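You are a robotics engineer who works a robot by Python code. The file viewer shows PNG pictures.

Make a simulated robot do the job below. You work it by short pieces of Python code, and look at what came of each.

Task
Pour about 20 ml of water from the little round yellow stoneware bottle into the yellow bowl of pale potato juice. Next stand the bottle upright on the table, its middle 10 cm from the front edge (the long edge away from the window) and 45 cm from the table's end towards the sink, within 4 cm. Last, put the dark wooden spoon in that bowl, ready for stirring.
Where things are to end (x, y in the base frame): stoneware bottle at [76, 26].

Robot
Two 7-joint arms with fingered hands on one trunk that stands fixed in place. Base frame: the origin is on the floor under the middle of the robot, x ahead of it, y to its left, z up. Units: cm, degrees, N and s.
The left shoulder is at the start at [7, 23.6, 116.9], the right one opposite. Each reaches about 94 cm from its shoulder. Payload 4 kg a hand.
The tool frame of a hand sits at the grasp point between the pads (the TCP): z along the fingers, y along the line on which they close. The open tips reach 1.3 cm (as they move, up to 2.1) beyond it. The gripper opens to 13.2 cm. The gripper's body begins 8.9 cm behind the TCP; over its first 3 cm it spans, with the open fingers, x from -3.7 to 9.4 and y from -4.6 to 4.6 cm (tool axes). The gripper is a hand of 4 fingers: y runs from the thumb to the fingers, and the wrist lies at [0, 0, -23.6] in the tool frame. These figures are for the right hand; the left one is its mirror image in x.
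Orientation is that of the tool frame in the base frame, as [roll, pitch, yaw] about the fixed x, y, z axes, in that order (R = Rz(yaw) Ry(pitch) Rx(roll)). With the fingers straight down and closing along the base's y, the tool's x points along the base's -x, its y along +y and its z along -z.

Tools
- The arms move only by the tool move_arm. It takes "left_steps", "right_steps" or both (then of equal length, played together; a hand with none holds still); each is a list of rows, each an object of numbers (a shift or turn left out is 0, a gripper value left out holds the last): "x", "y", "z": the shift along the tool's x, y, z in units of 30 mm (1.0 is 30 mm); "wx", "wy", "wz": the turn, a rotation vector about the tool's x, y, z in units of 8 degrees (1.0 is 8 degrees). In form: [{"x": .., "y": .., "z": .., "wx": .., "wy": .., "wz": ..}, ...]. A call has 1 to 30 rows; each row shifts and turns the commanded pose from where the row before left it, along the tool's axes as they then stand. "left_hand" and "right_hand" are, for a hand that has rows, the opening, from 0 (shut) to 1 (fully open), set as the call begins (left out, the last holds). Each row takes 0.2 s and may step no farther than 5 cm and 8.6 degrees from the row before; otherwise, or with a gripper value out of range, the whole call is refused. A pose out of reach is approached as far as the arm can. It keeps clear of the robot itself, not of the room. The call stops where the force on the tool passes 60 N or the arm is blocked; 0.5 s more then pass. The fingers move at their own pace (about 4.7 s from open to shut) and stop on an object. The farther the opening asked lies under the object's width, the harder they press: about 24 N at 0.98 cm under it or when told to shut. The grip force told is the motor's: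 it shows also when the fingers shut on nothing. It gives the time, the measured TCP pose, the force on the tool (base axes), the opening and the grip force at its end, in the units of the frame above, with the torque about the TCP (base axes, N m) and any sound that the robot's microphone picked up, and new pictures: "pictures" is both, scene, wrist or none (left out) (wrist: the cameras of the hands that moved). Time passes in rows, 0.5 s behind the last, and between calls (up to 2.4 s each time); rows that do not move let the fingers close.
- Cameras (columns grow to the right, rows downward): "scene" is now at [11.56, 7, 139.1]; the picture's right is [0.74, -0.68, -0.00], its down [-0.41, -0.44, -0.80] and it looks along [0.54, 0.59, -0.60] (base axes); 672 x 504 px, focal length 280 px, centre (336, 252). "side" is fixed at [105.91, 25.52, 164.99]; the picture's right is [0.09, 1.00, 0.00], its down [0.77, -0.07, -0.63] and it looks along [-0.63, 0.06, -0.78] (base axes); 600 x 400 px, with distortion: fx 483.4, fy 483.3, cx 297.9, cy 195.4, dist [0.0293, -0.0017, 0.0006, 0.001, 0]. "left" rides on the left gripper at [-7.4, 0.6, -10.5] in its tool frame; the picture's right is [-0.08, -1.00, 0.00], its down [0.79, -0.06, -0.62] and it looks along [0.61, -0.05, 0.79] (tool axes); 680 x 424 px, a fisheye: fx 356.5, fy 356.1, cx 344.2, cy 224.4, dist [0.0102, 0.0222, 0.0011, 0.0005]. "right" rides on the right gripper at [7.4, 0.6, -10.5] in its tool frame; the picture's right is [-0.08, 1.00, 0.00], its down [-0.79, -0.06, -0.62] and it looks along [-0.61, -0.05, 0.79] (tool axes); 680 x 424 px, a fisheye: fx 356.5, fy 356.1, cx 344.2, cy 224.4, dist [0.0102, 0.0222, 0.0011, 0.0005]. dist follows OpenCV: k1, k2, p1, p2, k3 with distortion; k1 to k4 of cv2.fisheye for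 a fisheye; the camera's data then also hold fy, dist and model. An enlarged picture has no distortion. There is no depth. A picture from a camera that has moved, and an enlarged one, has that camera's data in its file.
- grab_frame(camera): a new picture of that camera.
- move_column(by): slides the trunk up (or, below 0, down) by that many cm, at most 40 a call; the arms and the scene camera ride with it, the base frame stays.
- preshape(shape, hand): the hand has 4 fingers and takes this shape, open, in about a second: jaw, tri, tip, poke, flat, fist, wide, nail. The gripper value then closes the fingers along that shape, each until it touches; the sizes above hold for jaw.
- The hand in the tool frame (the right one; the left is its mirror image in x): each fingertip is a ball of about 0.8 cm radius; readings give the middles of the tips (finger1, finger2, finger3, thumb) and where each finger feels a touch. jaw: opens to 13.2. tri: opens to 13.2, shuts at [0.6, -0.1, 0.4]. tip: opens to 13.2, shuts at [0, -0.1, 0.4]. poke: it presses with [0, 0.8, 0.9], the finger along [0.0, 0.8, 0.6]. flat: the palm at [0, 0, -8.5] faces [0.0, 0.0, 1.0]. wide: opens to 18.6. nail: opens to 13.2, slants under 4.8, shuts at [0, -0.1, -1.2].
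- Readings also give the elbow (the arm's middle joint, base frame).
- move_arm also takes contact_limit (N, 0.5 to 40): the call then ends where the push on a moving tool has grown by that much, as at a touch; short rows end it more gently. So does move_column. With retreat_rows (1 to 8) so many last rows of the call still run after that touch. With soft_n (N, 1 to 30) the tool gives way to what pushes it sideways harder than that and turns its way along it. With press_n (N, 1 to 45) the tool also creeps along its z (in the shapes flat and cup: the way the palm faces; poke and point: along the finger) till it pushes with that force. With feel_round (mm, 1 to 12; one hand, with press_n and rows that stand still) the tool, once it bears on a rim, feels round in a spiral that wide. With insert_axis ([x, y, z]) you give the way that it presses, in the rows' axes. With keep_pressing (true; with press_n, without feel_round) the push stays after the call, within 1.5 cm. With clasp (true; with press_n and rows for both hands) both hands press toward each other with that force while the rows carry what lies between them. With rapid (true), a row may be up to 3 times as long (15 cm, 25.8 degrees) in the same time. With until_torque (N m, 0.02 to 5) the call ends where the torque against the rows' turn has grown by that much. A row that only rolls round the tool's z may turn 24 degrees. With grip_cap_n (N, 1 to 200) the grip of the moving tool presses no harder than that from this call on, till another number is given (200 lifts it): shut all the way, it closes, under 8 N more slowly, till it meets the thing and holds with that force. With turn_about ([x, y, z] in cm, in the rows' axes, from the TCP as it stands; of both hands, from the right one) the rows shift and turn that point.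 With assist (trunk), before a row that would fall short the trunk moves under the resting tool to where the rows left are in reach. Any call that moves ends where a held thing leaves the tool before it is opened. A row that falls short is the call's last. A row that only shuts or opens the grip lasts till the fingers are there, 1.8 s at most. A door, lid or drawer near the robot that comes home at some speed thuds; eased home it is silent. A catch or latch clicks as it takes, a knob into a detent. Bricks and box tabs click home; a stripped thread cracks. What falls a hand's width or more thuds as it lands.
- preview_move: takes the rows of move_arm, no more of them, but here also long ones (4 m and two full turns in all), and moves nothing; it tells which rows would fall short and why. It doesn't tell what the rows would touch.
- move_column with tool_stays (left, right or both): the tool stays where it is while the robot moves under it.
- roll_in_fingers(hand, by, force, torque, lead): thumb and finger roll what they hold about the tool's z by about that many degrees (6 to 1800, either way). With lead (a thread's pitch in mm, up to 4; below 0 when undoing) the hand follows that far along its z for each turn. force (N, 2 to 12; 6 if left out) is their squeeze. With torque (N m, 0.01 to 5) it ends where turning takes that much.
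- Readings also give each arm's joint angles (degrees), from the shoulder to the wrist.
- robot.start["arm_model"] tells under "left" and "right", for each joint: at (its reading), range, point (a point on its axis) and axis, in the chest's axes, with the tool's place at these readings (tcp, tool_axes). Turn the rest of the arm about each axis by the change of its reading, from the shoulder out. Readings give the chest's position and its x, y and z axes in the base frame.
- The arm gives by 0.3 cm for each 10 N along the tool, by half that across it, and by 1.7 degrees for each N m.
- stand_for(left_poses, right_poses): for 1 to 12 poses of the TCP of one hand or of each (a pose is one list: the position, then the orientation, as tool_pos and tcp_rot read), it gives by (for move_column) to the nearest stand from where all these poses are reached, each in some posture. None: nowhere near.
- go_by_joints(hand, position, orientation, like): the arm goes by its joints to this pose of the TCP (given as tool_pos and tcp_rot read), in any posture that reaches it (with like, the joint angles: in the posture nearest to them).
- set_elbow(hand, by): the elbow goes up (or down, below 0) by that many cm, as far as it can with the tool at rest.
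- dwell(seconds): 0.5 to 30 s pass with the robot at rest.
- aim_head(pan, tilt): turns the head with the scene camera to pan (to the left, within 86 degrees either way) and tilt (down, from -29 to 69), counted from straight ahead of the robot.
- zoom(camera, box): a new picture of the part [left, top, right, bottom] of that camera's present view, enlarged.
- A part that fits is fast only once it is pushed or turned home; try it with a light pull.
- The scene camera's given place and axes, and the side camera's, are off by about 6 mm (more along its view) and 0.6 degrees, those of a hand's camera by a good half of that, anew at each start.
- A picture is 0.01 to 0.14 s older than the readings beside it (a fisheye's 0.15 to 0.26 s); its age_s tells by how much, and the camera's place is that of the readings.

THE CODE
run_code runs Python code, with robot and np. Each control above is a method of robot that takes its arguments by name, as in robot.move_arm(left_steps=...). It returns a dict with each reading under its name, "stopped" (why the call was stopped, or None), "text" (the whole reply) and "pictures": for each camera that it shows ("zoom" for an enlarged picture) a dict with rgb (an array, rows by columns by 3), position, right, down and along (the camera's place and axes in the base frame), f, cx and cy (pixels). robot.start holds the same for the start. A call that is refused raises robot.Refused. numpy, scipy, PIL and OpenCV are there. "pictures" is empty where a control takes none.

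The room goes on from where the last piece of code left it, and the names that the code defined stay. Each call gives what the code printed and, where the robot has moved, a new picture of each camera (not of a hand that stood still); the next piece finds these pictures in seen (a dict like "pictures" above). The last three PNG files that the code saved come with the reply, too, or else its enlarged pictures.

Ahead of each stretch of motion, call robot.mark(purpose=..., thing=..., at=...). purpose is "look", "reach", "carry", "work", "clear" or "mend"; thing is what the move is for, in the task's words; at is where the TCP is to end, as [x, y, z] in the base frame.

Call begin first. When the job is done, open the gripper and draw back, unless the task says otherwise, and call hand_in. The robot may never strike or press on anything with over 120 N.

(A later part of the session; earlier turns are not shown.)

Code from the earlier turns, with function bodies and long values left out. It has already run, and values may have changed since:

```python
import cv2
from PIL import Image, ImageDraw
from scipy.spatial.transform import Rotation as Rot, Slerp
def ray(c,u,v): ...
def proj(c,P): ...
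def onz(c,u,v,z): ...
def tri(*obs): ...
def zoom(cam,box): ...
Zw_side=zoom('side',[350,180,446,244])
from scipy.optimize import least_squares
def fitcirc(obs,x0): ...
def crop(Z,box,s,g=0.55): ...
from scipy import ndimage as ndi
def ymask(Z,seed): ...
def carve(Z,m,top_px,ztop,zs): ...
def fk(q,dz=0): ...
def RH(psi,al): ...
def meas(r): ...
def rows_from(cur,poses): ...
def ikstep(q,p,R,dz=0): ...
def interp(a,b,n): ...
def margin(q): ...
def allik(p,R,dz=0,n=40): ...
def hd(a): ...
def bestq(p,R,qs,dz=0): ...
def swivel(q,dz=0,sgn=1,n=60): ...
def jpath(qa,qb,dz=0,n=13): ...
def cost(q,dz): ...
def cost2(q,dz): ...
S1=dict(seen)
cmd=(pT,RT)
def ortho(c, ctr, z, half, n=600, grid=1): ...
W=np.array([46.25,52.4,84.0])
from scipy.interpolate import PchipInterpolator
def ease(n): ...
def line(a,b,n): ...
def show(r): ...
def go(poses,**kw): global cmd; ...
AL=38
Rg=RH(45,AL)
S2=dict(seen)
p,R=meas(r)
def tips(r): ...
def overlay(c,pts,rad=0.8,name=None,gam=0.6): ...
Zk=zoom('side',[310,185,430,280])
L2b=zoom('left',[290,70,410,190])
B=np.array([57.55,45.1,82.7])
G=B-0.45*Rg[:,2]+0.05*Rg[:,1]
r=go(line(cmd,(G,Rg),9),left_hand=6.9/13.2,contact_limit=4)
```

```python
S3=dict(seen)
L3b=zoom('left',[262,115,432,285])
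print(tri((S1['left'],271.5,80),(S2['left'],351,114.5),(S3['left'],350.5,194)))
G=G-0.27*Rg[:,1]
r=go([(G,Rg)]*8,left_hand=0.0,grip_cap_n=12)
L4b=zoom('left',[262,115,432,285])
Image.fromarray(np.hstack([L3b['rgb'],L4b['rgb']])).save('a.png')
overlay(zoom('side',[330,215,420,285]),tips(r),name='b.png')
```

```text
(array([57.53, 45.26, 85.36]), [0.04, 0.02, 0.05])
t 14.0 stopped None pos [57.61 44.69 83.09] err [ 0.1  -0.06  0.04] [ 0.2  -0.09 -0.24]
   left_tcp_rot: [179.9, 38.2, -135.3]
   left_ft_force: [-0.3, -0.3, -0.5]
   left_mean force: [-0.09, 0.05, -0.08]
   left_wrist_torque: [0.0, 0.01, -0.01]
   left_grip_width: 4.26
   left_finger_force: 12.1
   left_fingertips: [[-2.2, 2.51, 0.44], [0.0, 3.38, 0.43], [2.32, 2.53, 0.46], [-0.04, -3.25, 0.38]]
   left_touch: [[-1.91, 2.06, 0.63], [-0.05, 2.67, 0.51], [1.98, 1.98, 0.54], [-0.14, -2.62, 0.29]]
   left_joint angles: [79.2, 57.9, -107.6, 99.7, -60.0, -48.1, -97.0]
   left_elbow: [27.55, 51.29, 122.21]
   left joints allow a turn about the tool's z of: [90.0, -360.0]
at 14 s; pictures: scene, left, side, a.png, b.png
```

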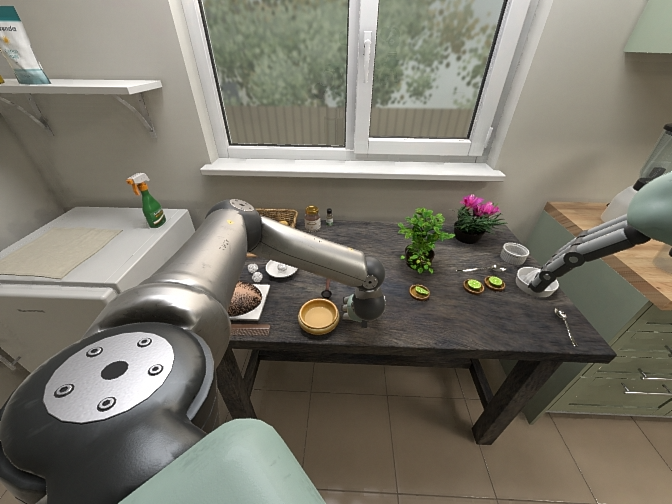

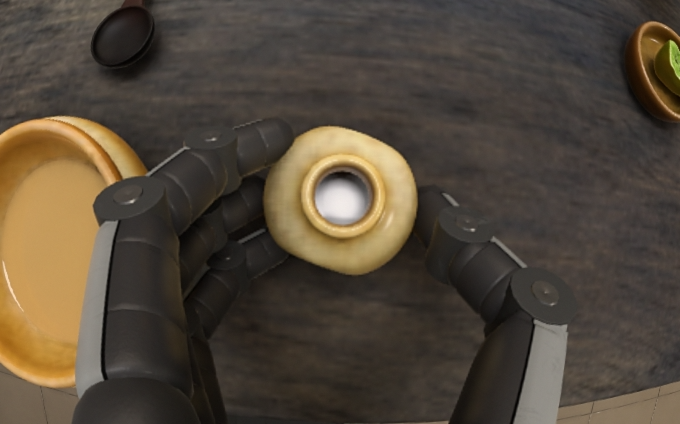

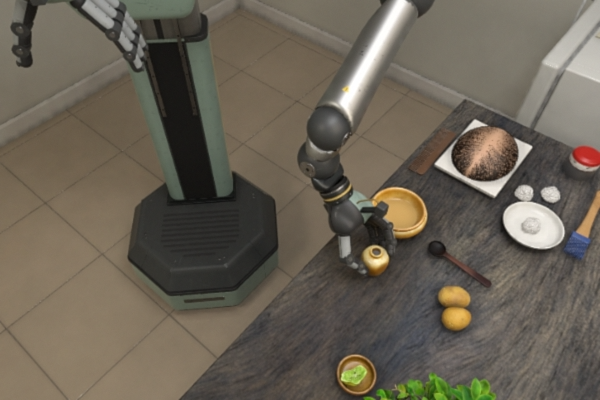

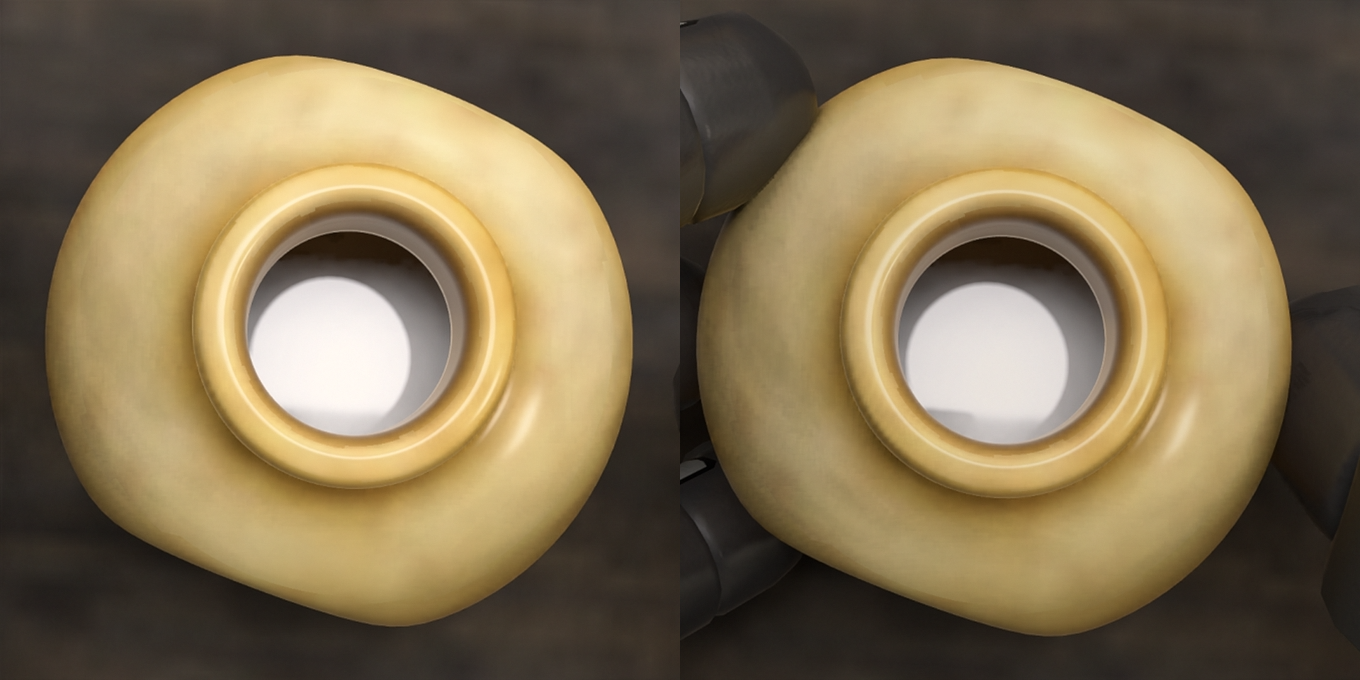

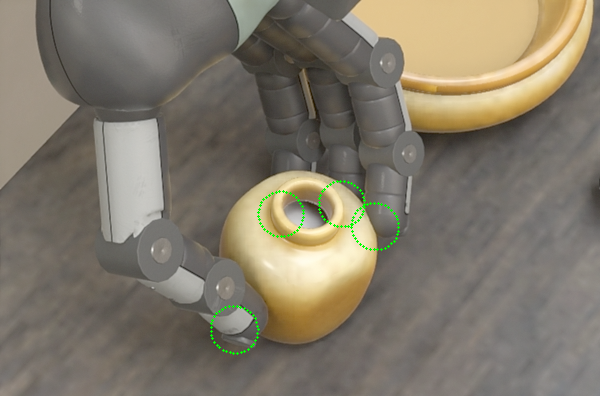

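```python
Gm=meas(r);rG=r
zo=np.array([79.8,80.1,80.4,81,81.6,82.2,82.8,83.4,84,84.3,84.6,84.75])-79.75
ro=np.array([1.95,2.2,2.35,2.52,2.64,2.7,2.73,2.66,2.42,2.15,1.65,1.2])
H=5.8
def cavity(wall=0.3,floor=0.4,rn=0.85):
    g=np.arange(-2.7,2.7,0.06);X,Y,Zz=np.meshgrid(g,g,np.arange(floor,H,0.06),indexing='ij')
    rr=np.maximum(np.interp(Zz+0.25*np.clip((Zz-3.3)/1.2,0,1),zo,ro)-wall,rn);rr[Zz>4.8]=rn
    m=np.hypot(X,Y)<rr;return X[m],Zz[m]
CX,CZ=cavity()
def keep(th,head=0.0):
    t=np.radians(th);h=CZ*np.cos(t)-CX*np.sin(t)
    lip=max(H*np.cos(t)-0.85*np.sin(t),4.8*np.cos(t)-0.85*np.sin(t))
    return (h<lip+head).sum()*0.06**3
print([(th,round(keep(th),1)) for th in range(0,125,5)])
```

```text
[(0, np.float64(69.1)), (5, np.float64(69.0)), (10, np.float64(68.9)), (15, np.float64(68.7)), (20, np.float64(68.5)), (25, np.float64(68.3)), (30, np.float64(68.0)), (35, np.float64(67.1)), (40, np.float64(65.4)), (45, np.float64(62.8)), (50, np.float64(60.0)), (55, np.float64(56.2)), (60, np.float64(51.6)), (65, np.float64(46.1)), (70, np.float64(40.1)), (75, np.float64(34.1)), (80, np.float64(28.4)), (85, np.float64(22.8)), (90, np.float64(17.2)), (95, np.float64(14.2)), (100, np.float64(11.0)), (105, np.float64(8.2)), (110, np.float64(6.0)), (115, np.float64(4.5)), (120, np.float64(3.3))]
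at 14 s; pictures: none, as the robot has not moved
```

```python
PP=108
def bpose(C,psi,th):
    R=RH(psi,AL-th);return (np.array(C,float)-0.42*R[:,2],R)
def spl(keys,n):
    K=np.array(keys,float);f=PchipInterpolator(K[:,0],K[:,1:]);return f(K[0,0]+ease(n)*(K[-1,0]-K[0,0]))
C0=cmd[0]+0.42*cmd[1][:,2];CP=W-3.2*hd(PP)
def cz(th): return float(np.interp(th,[30,45,60,75,90],[88.8,88.5,88.1,87.7,87.6]))
mid=(C0+CP)/2
keys=[[0,*C0,45,0],[0.32,C0[0]-0.2,C0[1],C0[2]+5.2,48,0],[0.6,mid[0],mid[1],89.4,76,6],[0.85,CP[0]+0.6,CP[1]-0.2,88.9,103,24],[1,CP[0],CP[1],cz(42),PP,42]]
poses=[bpose(k[:3],k[3],k[4]) for k in spl(keys,26)]
print(robot.preview_move(left_steps=rows_from(cmd,poses))['text'])
robot.mark(purpose='carry',thing='little round yellow stoneware bottle',at=[float(v) for v in poses[-1][0]])
r=go(poses+[poses[-1]]*2)
def views():
    a=zoom('left',[262,115,432,285]);b=zoom('left',[170,30,510,370]);c=zoom('side',[350,180,446,244]);d=zoom('scene',[285,285,353,336])
    Image.fromarray(np.hstack([a['rgb'],b['rgb']])).save('a.png');Image.fromarray(c['rgb']).save('b.png');Image.fromarray(d['rgb']).save('c.png')
    return dict(m=a,w=b,side=c,scene=d)
V={42:views()};RR={42:r}
```

```text
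every row is in reach
left fingertips at the last pose, as now bent (base frame): [[44.1, 50.8, 88.3], [44.1, 48.4, 88.5], [45.6, 46.4, 88.6], [50.4, 50.4, 88.6]]
t 19.9 stopped None pos [47.23 49.38 88.98] err [ 0. -0.  0.] [ 0.03  0.22 -0.11]
   left_tcp_rot: [179.8, -3.9, -72.1]
   left_ft_force: [0.4, 0.0, -1.1]
   left_mean force: [0.37, -0.27, -1.37]
   left_wrist_torque: [-0.01, 0.05, -0.06]
   left_grip_width: 4.27
   left_finger_force: 12.2
   left_fingertips: [[-2.31, 2.37, 0.52], [0.0, 3.38, 0.43], [2.32, 2.53, 0.46], [-0.04, -3.25, 0.38]]
   left_touch: [[-1.89, 2.0, 0.6], [0.03, 2.63, 0.51], [2.0, 2.04, 0.62], [-0.11, -2.64, 0.25]]
   left_joint angles: [107.2, 73.1, -123.7, 94.0, -70.1, 6.8, -51.9]
   left_elbow: [19.32, 56.02, 128.65]
   left joints allow a turn about the tool's z of: [120.0, -220.0]
at 20 s; pictures: scene, left, side, a.png, b.png, c.png
```

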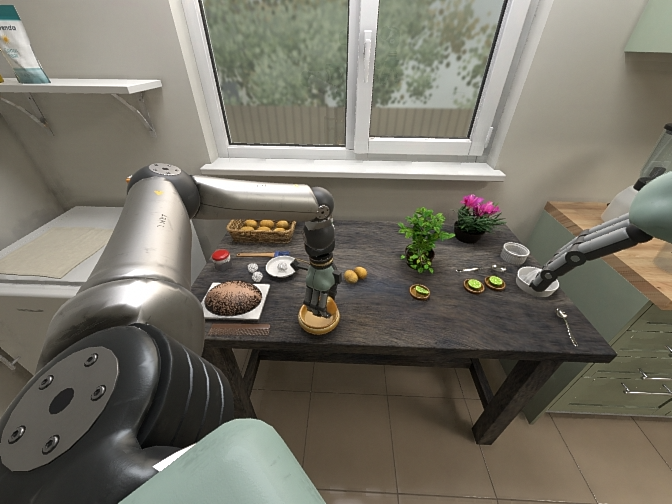

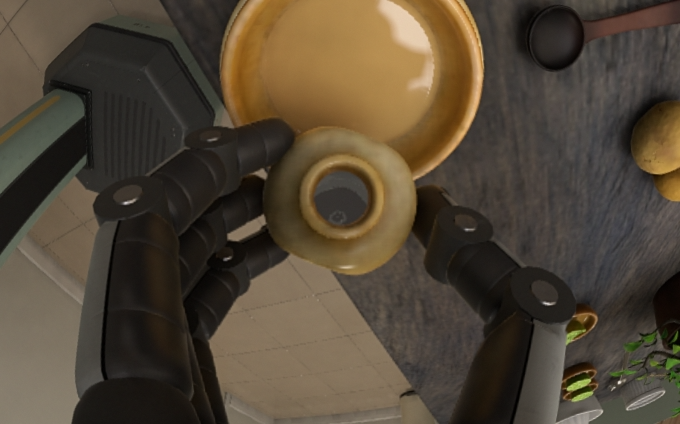

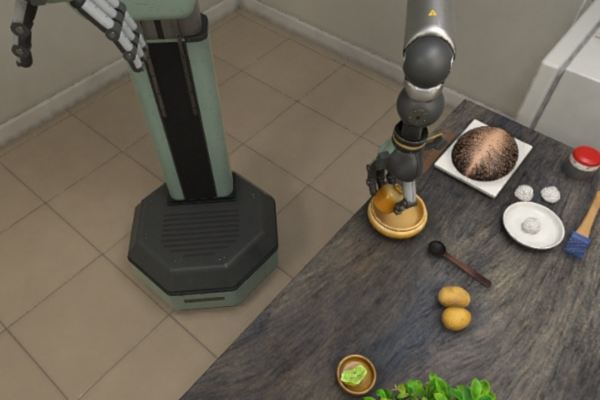

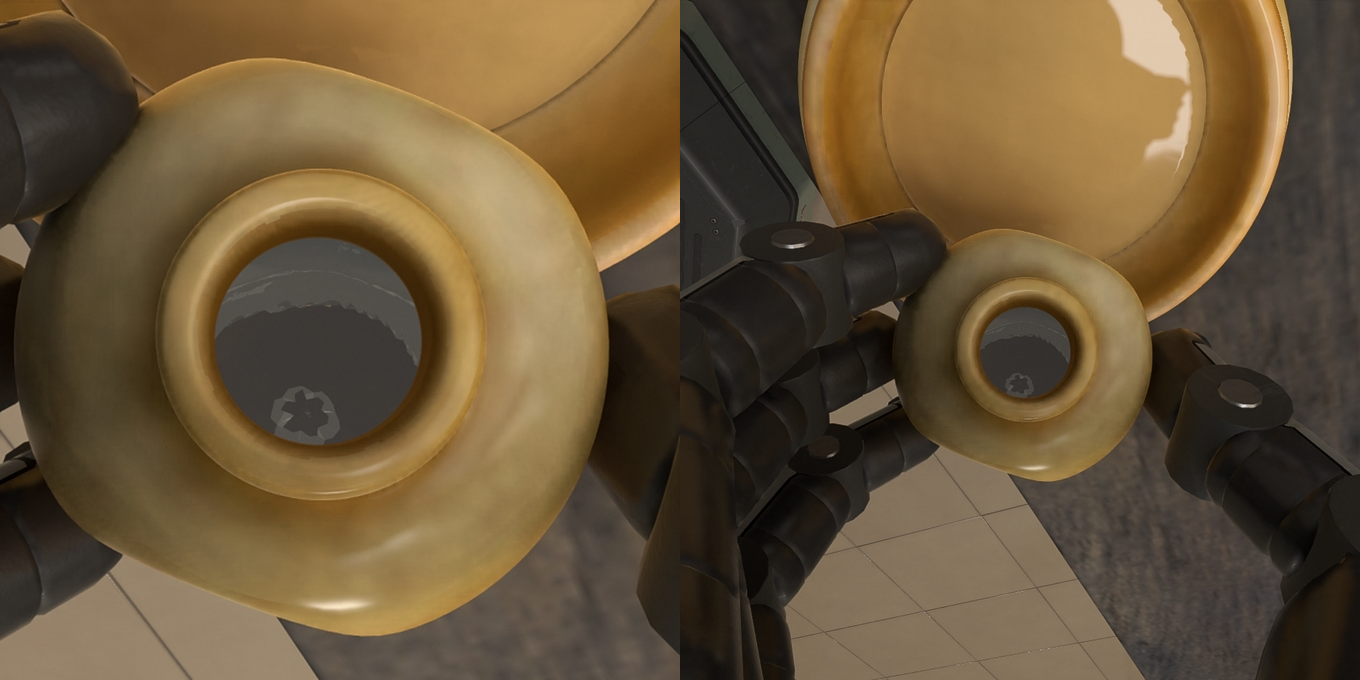

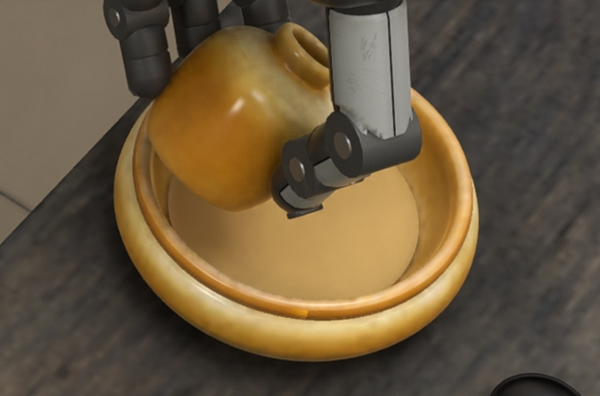

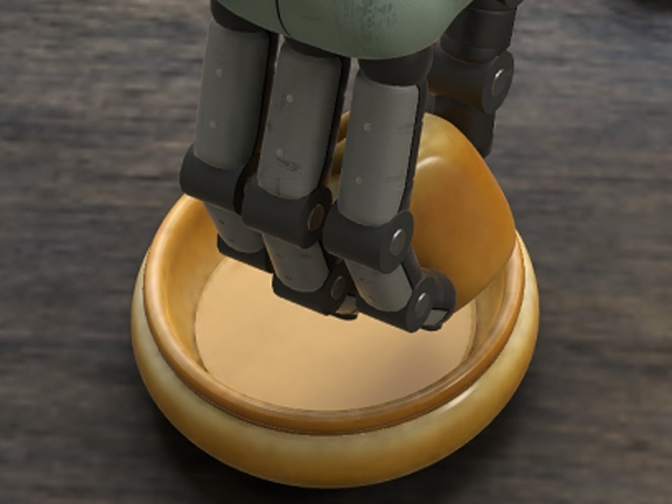

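```python
def polar(c,ctr,z,r0,r1,nr=300,a0=0,a1=360,na=720):
    rs=np.linspace(r0,r1,nr);an=np.radians(np.linspace(a0,a1,na,endpoint=False));A,Rr=np.meshgrid(an,rs)
    P=np.c_[(ctr[0]+Rr*np.cos(A)).ravel(),(ctr[1]+Rr*np.sin(A)).ravel(),np.full(A.size,z)]
    uv=proj(c,P).astype(np.float32).reshape(nr,na,2)
    return cv2.remap(np.ascontiguousarray(c['rgb']),uv[...,0],uv[...,1],cv2.INTER_LINEAR),rs,an
V[42]['bowl']=zoom('left',[210,0,495,200]);V[42]['full']=seen['left']
Zq=V[42]['bowl']
Image.fromarray(np.hstack([ortho(Zq,W,83.8,7,700),ortho(Zq,W,81.6,7,700)])).save('a.png')
Ws=[46.08,52.39]
Image.fromarray(np.vstack([polar(Zw_side,Ws,81.76,3.5,5.5,200,na=1080)[0],polar(V[42]['side'],Ws,81.76,3.5,5.5,200,na=1080)[0],polar(Zq,W,81.6,3.5,5.5,200,na=1080)[0]])).save('b.png')
print(Zq['position'])
```

```text
[44.15 57.08 98.8 ]
at 20 s; pictures: a.png, b.png
```

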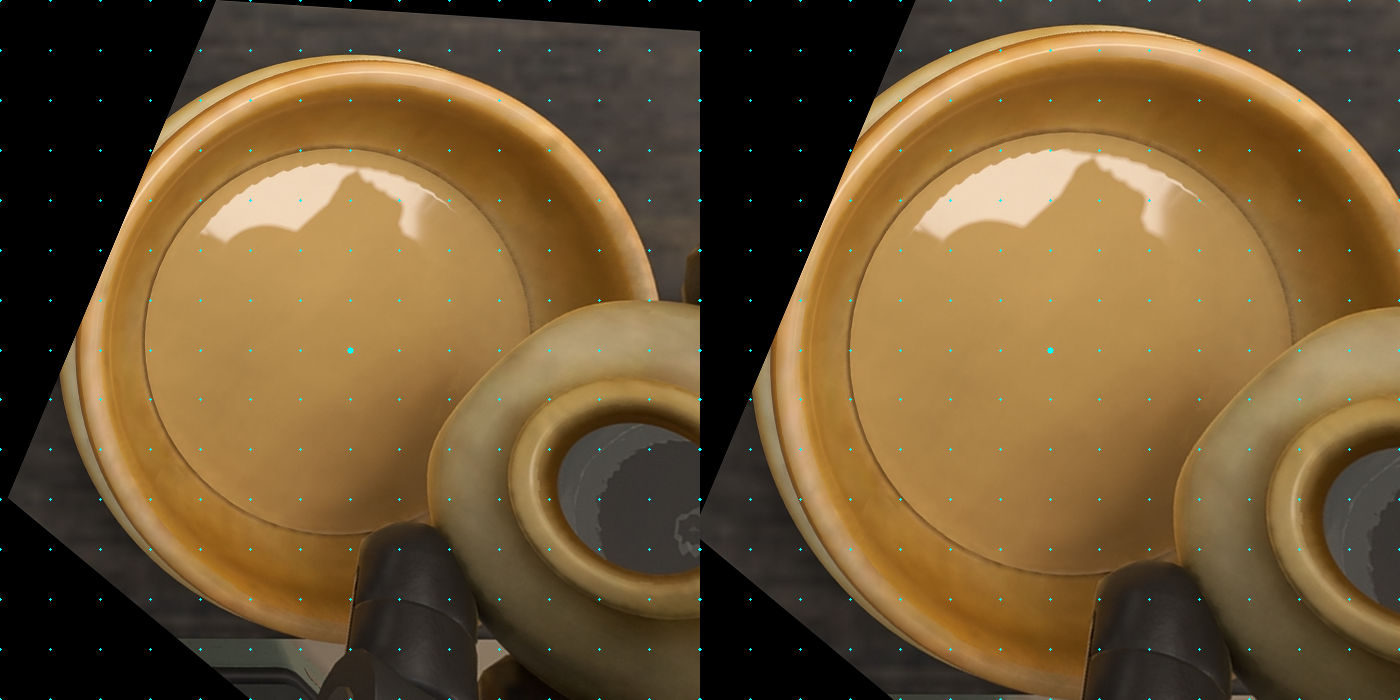

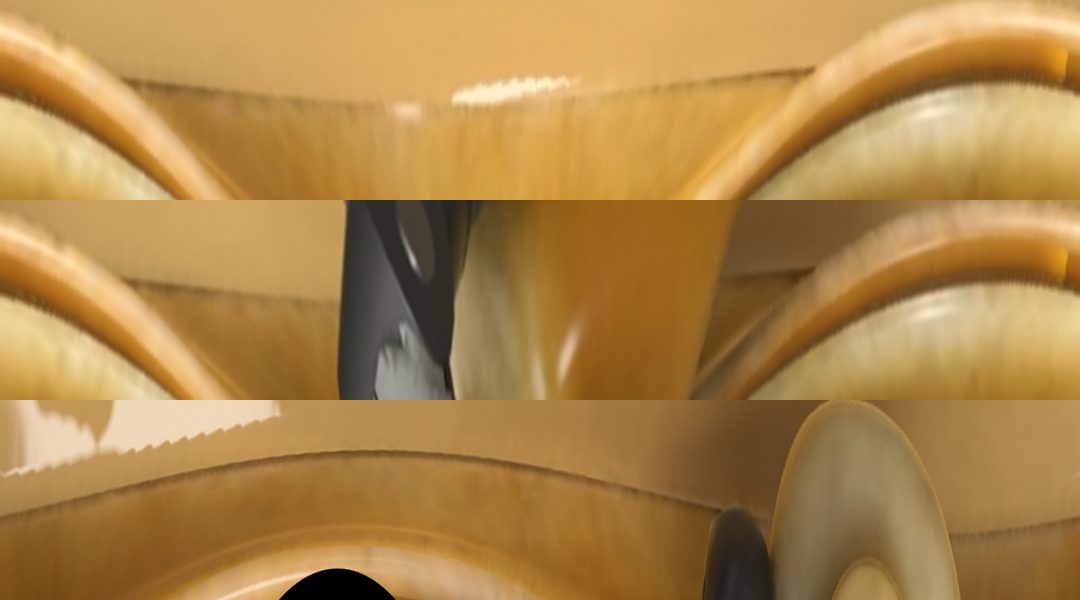

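```python
TH=42
def tilt(th,n,hold=5):
    global TH
    poses=[bpose([CP[0],CP[1],cz(t)],PP,t) for t in TH+(th-TH)*ease(n)]
    robot.mark(purpose='work',thing='pour about 20 ml of water from the stoneware bottle into the yellow bowl',at=[float(v) for v in poses[-1][0]])
    r=go(poses+[poses[-1]]*hold);TH=th;RR[th]=r
    V[th]=views();V[th]['full']=robot.grab_frame(camera='left')['pictures']['left']
    return r
r=tilt(62,11,4)
```

```text
t 23.5 stopped None pos [47.21 49.51 88.52] err [ 0.02 -0.01  0.09] [-0.22  0.03 -0.04]
   left_tcp_rot: [179.9, -24.2, -72.0]
   left_ft_force: [-0.1, -0.9, -1.4]
   left_mean force: [0.19, -0.17, -1.14]
   left_wrist_torque: [0.0, 0.0, -0.02]
   left_grip_width: 4.27
   left_finger_force: 12.0
   left_fingertips: [[-2.31, 2.37, 0.52], [0.0, 3.38, 0.43], [2.32, 2.53, 0.46], [-0.04, -3.25, 0.38]]
   left_touch: [[-1.92, 1.95, 0.57], [0.0, 2.76, 0.47], [2.03, 1.97, 0.74], [-0.04, -2.59, 0.3]]
   left_joint angles: [102.7, 80.2, -121.9, 86.5, -60.1, 24.9, -63.1]
   left_elbow: [15.46, 57.08, 127.49]
   left joints allow a turn about the tool's z of: [110.0, -240.0]
at 24 s; pictures: scene, left, side, a.png, b.png, c.png
```

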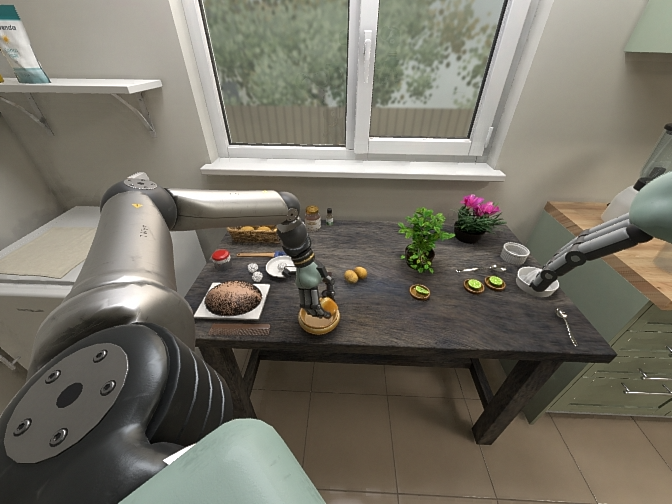

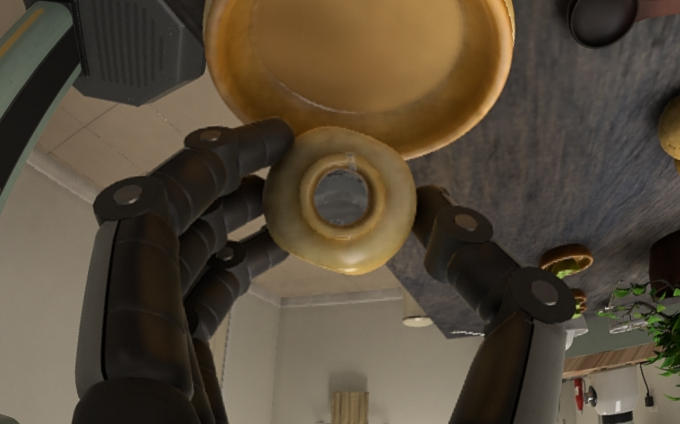

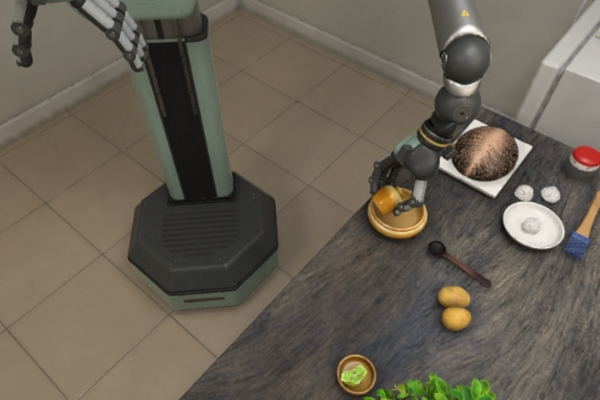

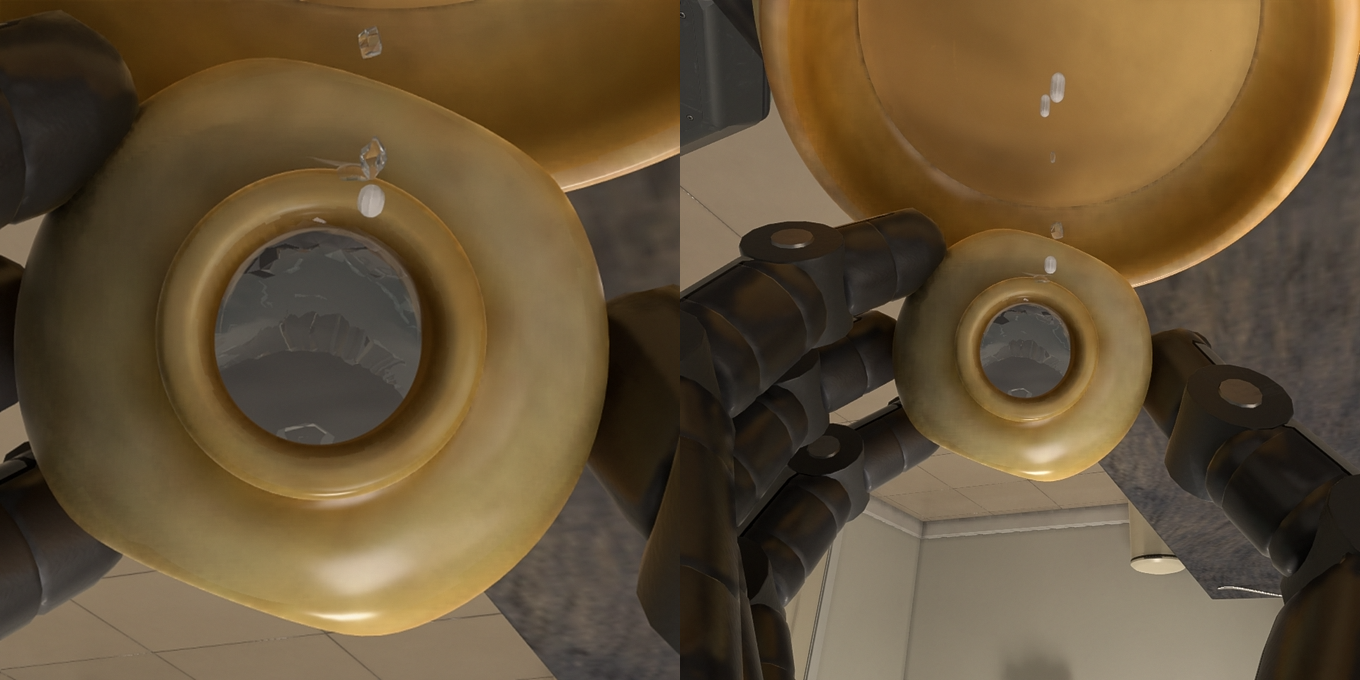

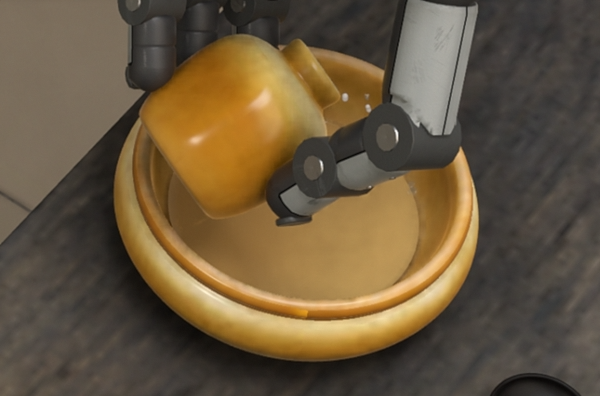

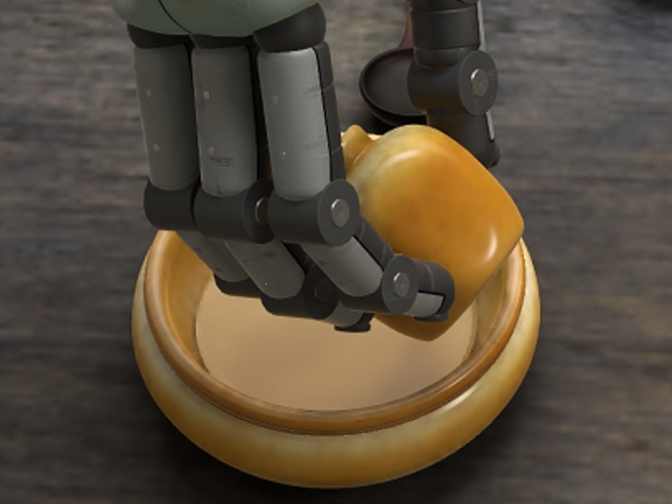

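```python
def edgepts(c,ctr,z,r0,r1,ranges,kind):
    pts=[]
    for a0,a1 in ranges:
        na=int((a1-a0)*4)
        im,rs,an=polar(c,ctr,z,r0,r1,int((r1-r0)*200),a0,a1,na)
        g=np.log(im.astype(float).sum(2)+10)
        if kind=='line': s=ndi.gaussian_filter(g,(5,4),order=(2,0))
        else: s=-ndi.gaussian_filter(np.log(im[...,0].astype(float)+5),(4,4),order=(1,0))
        s=s/ (np.abs(s).max(0,keepdims=True).mean()); s=np.clip(s,-1.5,1.5)
        s=s[:,::4];an=an[::4]
        D=s[:,0].copy();bp=[]
        for j in range(1,s.shape[1]):
            st=np.array([np.roll(D,k)-0.03*k*k for k in range(-3,4)]);k=st.argmax(0);bp.append(k-3);D=st.max(0)+s[:,j];D[:3]=D[-3:]=-1e9
        i=D.argmax();path=[i]
        for b in bp[::-1]: i=i-b[i];path.append(i)
        path=path[::-1]
        pts.append(np.c_[ctr[0]+rs[path]*np.cos(an),ctr[1]+rs[path]*np.sin(an),np.full(len(an),z)])
    return np.vstack(pts)
def circ(P):
    s=least_squares(lambda p:np.hypot(P[:,0]-p[0],P[:,1]-p[1])-p[2],[46.2,52.4,5],loss='soft_l1',f_scale=0.01);return s.x,np.median(np.abs(s.fun))
def draw(c,*Ps):
    im=c['rgb'].copy()
    for P in Ps:
        for u,v in proj(c,P)[::3]: cv2.circle(im,(int(round(u)),int(round(v))),1,(0,255,255),-1)
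    return im
np.set_printoptions(precision=3,suppress=True)
V[62]['bowl']=zoom('left',[190,0,530,212]);V[62]['side2']=zoom('side',[350,180,446,244])
ims=[]
for c,rl,rr in ((V[42]['bowl'],[(-30,225)],[(-25,25),(190,220)]),(V[62]['bowl'],[(170,400)],[(185,250),(325,385)])):
    Pl=edgepts(c,[46.3,52.25],81.85,4.0,4.9,rl,'line');Pr=edgepts(c,[46.3,52.25],83.8,5.4,6.3,rr,'edge')
    print(c['position'],circ(Pl),circ(Pr));ims.append(cv2.resize(draw(c,Pl,Pr),(680,450)))
Image.fromarray(np.hstack(ims)).save('a.png')
Image.fromarray(np.vstack([polar(c,Ws,81.76,3.5,5.5,200,na=1080)[0] for c in (V[42]['side'],V[62]['side'],V[62]['side2'])])).save('b.png')
for c in (Zw_side,V[42]['side'],V[62]['side'],V[62]['side2']):
    print([np.hypot(*(edgepts(c,Ws,81.76,4.1,4.7,[rg],'line')[:,:2]-Ws).T).mean().round(3) for rg in ((58,85),(245,258))])
```

```text
[44.15 57.08 98.8 ] (array([46.462, 52.122,  4.392]), np.float64(0.0013965905389055067)) (array([46.485, 52.068,  5.875]), np.float64(0.0050228912873202525))
[43.23 59.8  94.97] (array([46.477, 52.267,  4.21 ]), np.float64(0.025591907978726347)) (array([46.573, 52.359,  5.998]), np.float64(0.053017280190377214))
[np.float64(4.422), np.float64(4.266)]
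[np.float64(4.423), np.float64(4.273)]
[np.float64(4.429), np.float64(4.28)]
[np.float64(4.238), np.float64(4.375)]
at 26 s; pictures: a.png, b.png
```

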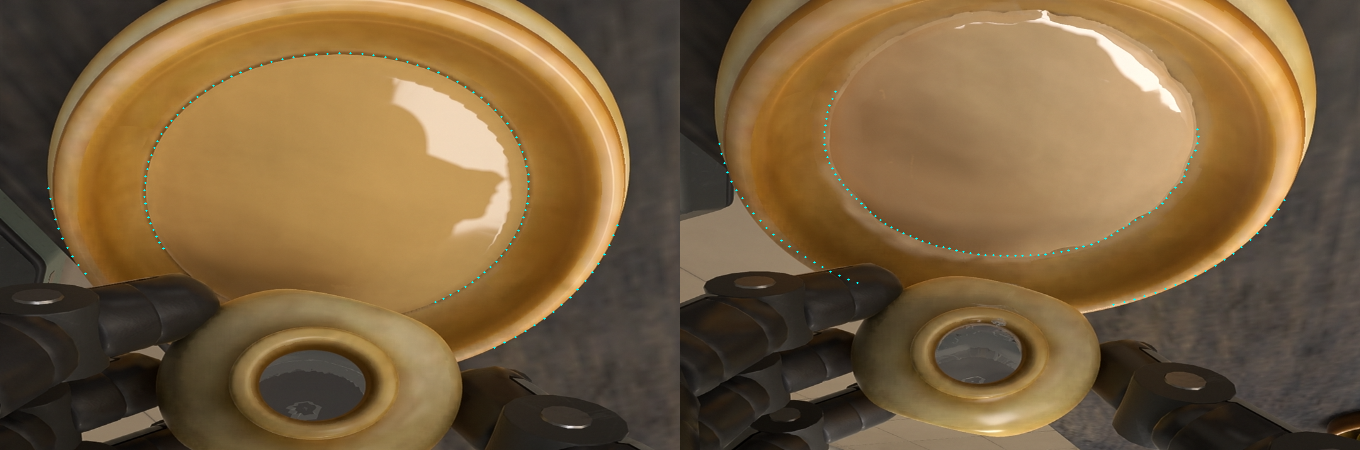

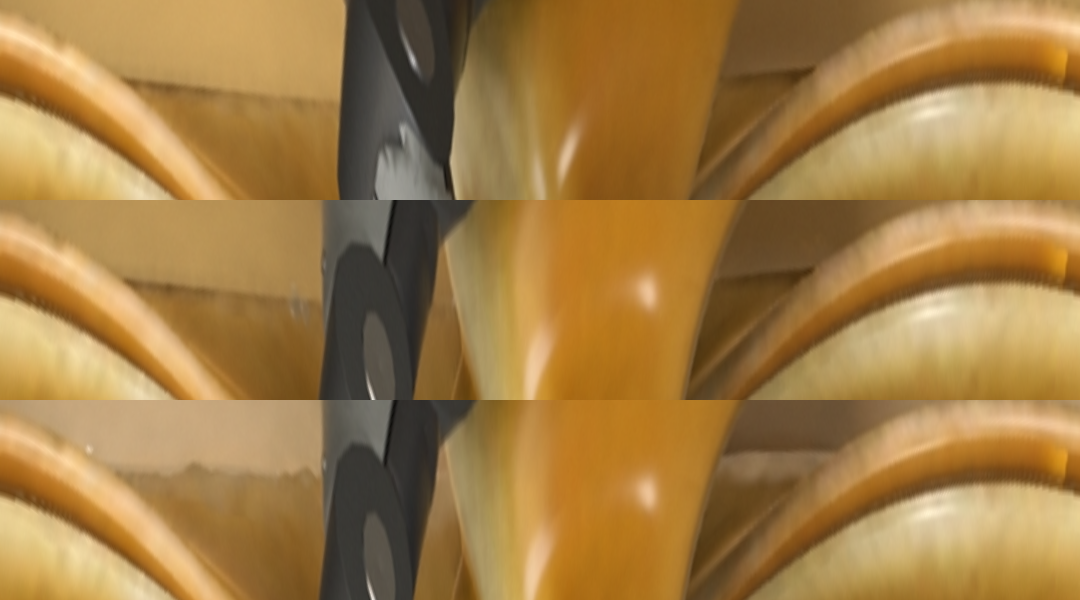

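```python
V['62b']=views();V['62b']['bowl']=zoom('left',[190,0,530,212]);Image.fromarray(V['62b']['bowl']['rgb']).save('c.png')
```

```text
at 26 s; pictures: a.png, b.png, c.png
```

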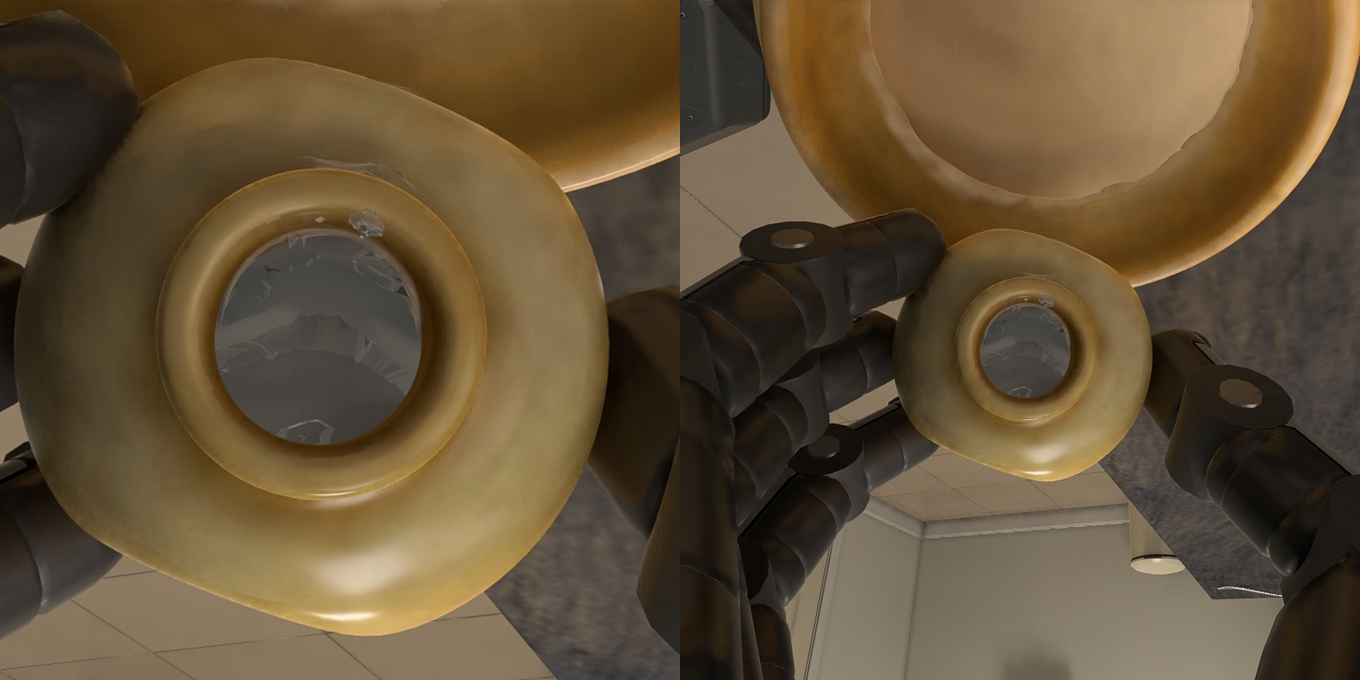

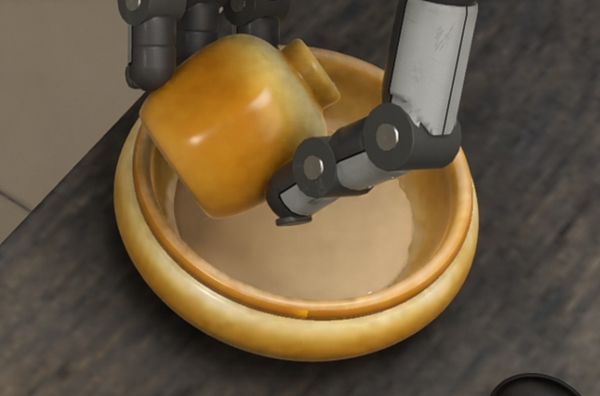

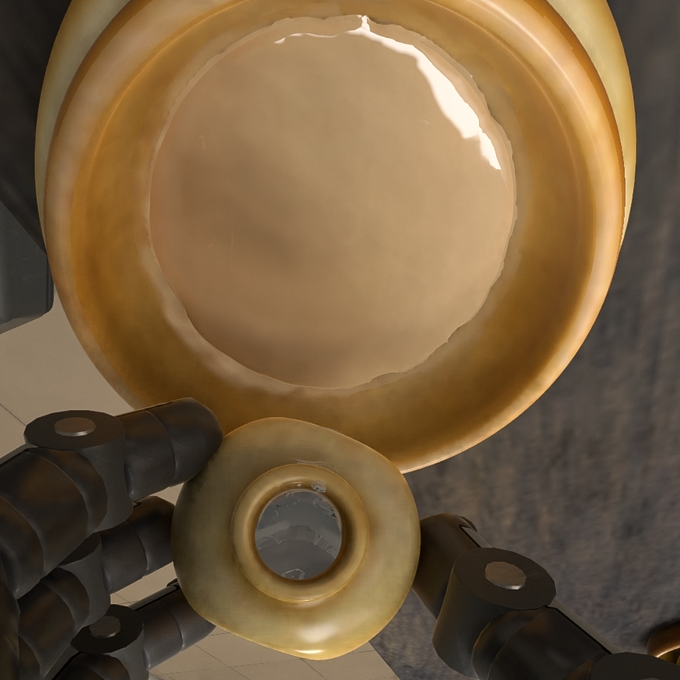

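```python
r=robot.dwell(seconds=6);show(r);print(r.get('right_mean force'))
V['62c']=views();V['62c']['bowl']=zoom('left',[190,0,530,212]);Image.fromarray(V['62c']['bowl']['rgb']).save('c.png')
```

```text
t 32.2 stopped None pos [47.21 49.51 88.53] err [ 0.024 -0.009  0.1  ] [-0.218  0.025 -0.041]
   left_tcp_rot: [179.9, -24.2, -72.0]
   left_ft_force: [-0.7, 0.6, 0.1]
   left_mean force: [0.06, 0.06, -1.18]
   left_wrist_torque: [-0.02, -0.02, -0.02]
   left_grip_width: 4.27
   left_finger_force: 12.1
   left_fingertips: [[-2.31, 2.37, 0.52], [-0.04, 3.16, 0.55], [2.32, 2.57, 0.48], [-0.04, -3.25, 0.38]]
   left_touch: [[-1.92, 2.08, 0.6], [-0.02, 2.74, 0.35], [2.01, 2.0, 0.68], [-0.18, -2.55, 0.25]]
   left_joint angles: [102.8, 80.2, -121.9, 86.5, -60.1, 24.9, -63.1]
   left_elbow: [15.46, 57.08, 127.49]
[-0.08, 0.08, 0.05]
at 32 s; pictures: scene, side, a.png, b.png, c.png
```

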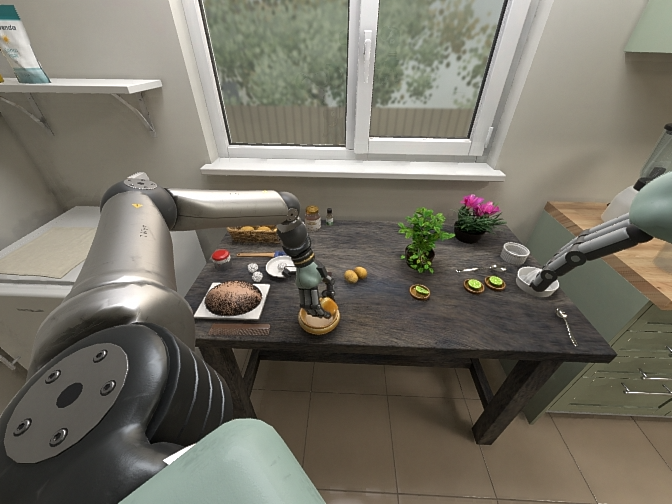

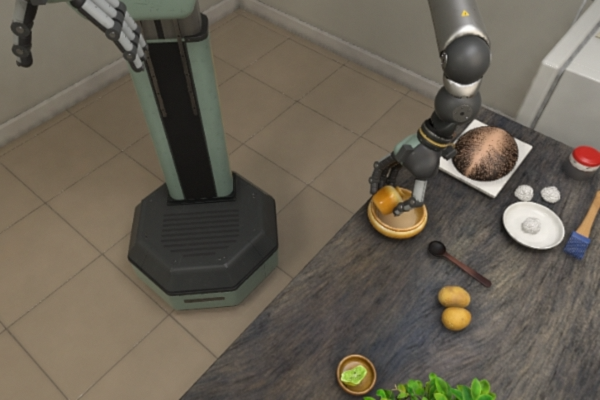

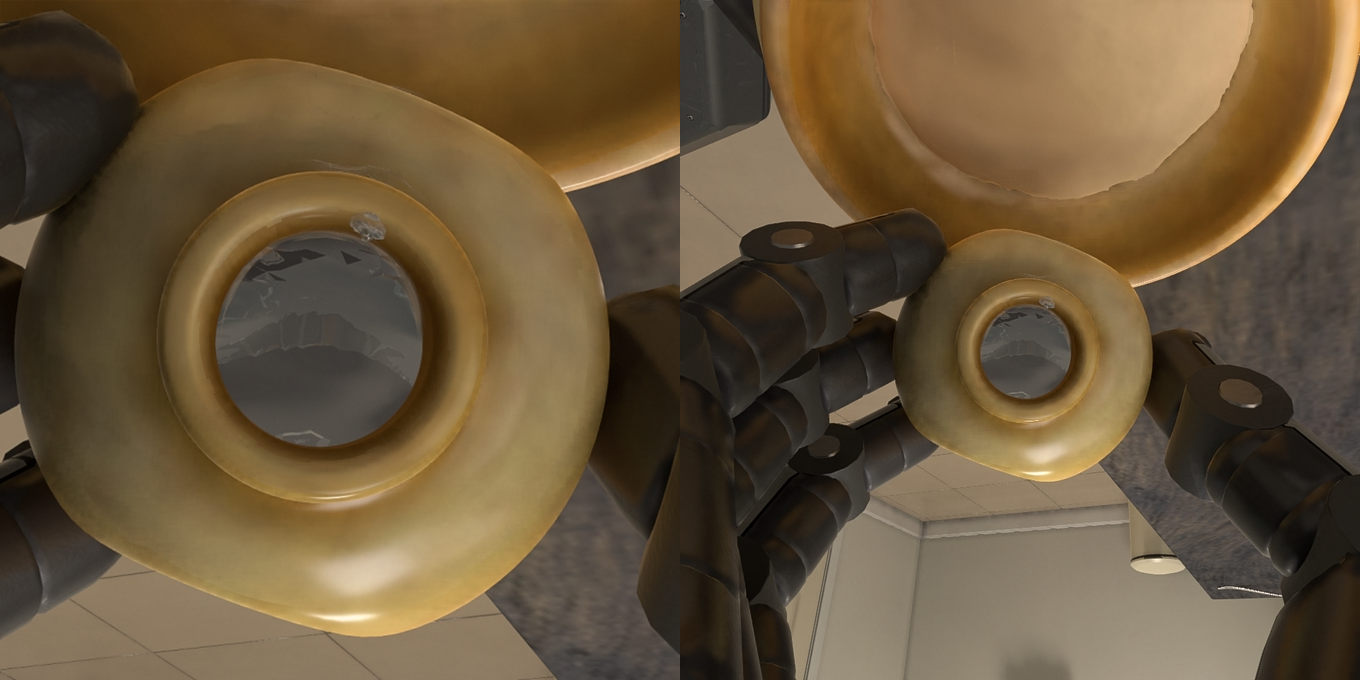

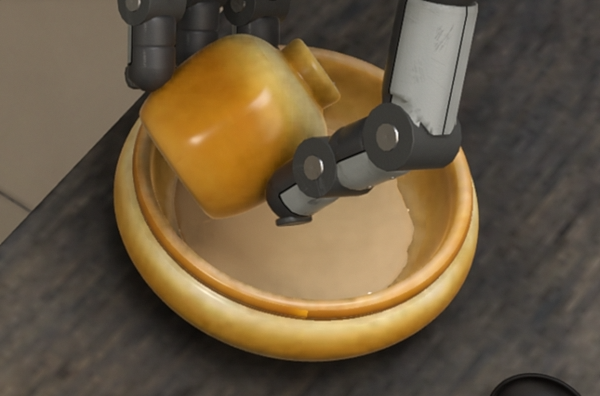

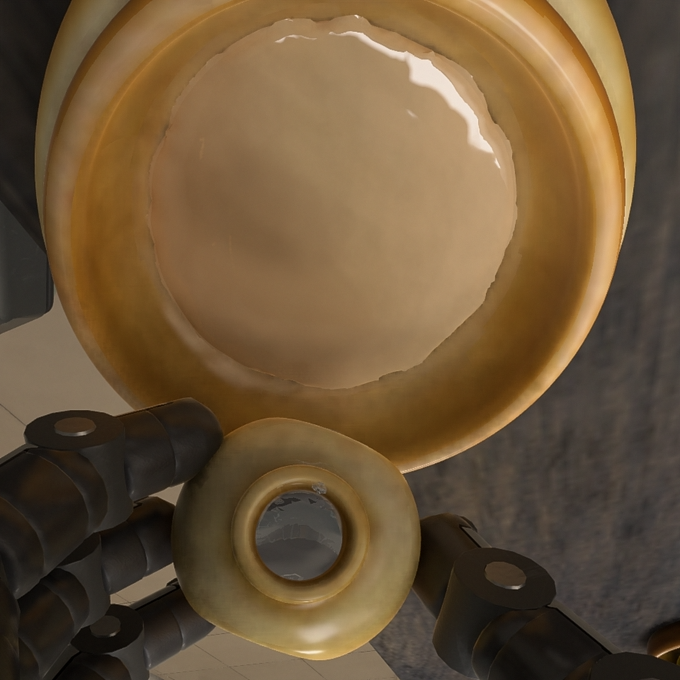

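```python
r=tilt(74,13,9)
```

```text
t 36.7 stopped None pos [47.16 49.53 88.1 ] err [-0.003 -0.061  0.034] [ 0.05  -0.154  0.018]
   left_tcp_rot: [-179.8, -36.0, -72.1]
   left_ft_force: [0.0, -0.3, -1.6]
   left_mean force: [0.12, 0.1, -1.34]
   left_wrist_torque: [0.04, -0.05, 0.02]
   left_grip_width: 4.27
   left_finger_force: 11.7
   left_fingertips: [[-2.31, 2.37, 0.52], [-0.04, 3.16, 0.55], [2.32, 2.57, 0.48], [-0.04, -3.25, 0.38]]
   left_touch: [[-1.88, 2.04, 0.61], [0.04, 2.7, 0.41], [1.96, 2.01, 0.66], [-0.13, -2.58, 0.29]]
   left_joint angles: [97.5, 81.2, -122.0, 80.0, -52.4, 39.0, -67.2]
   left_elbow: [15.23, 57.5, 126.06]
   left joints allow a turn about the tool's z of: [110.0, -240.0]
at 38 s; pictures: scene, left, side, a.png, b.png, c.png
```

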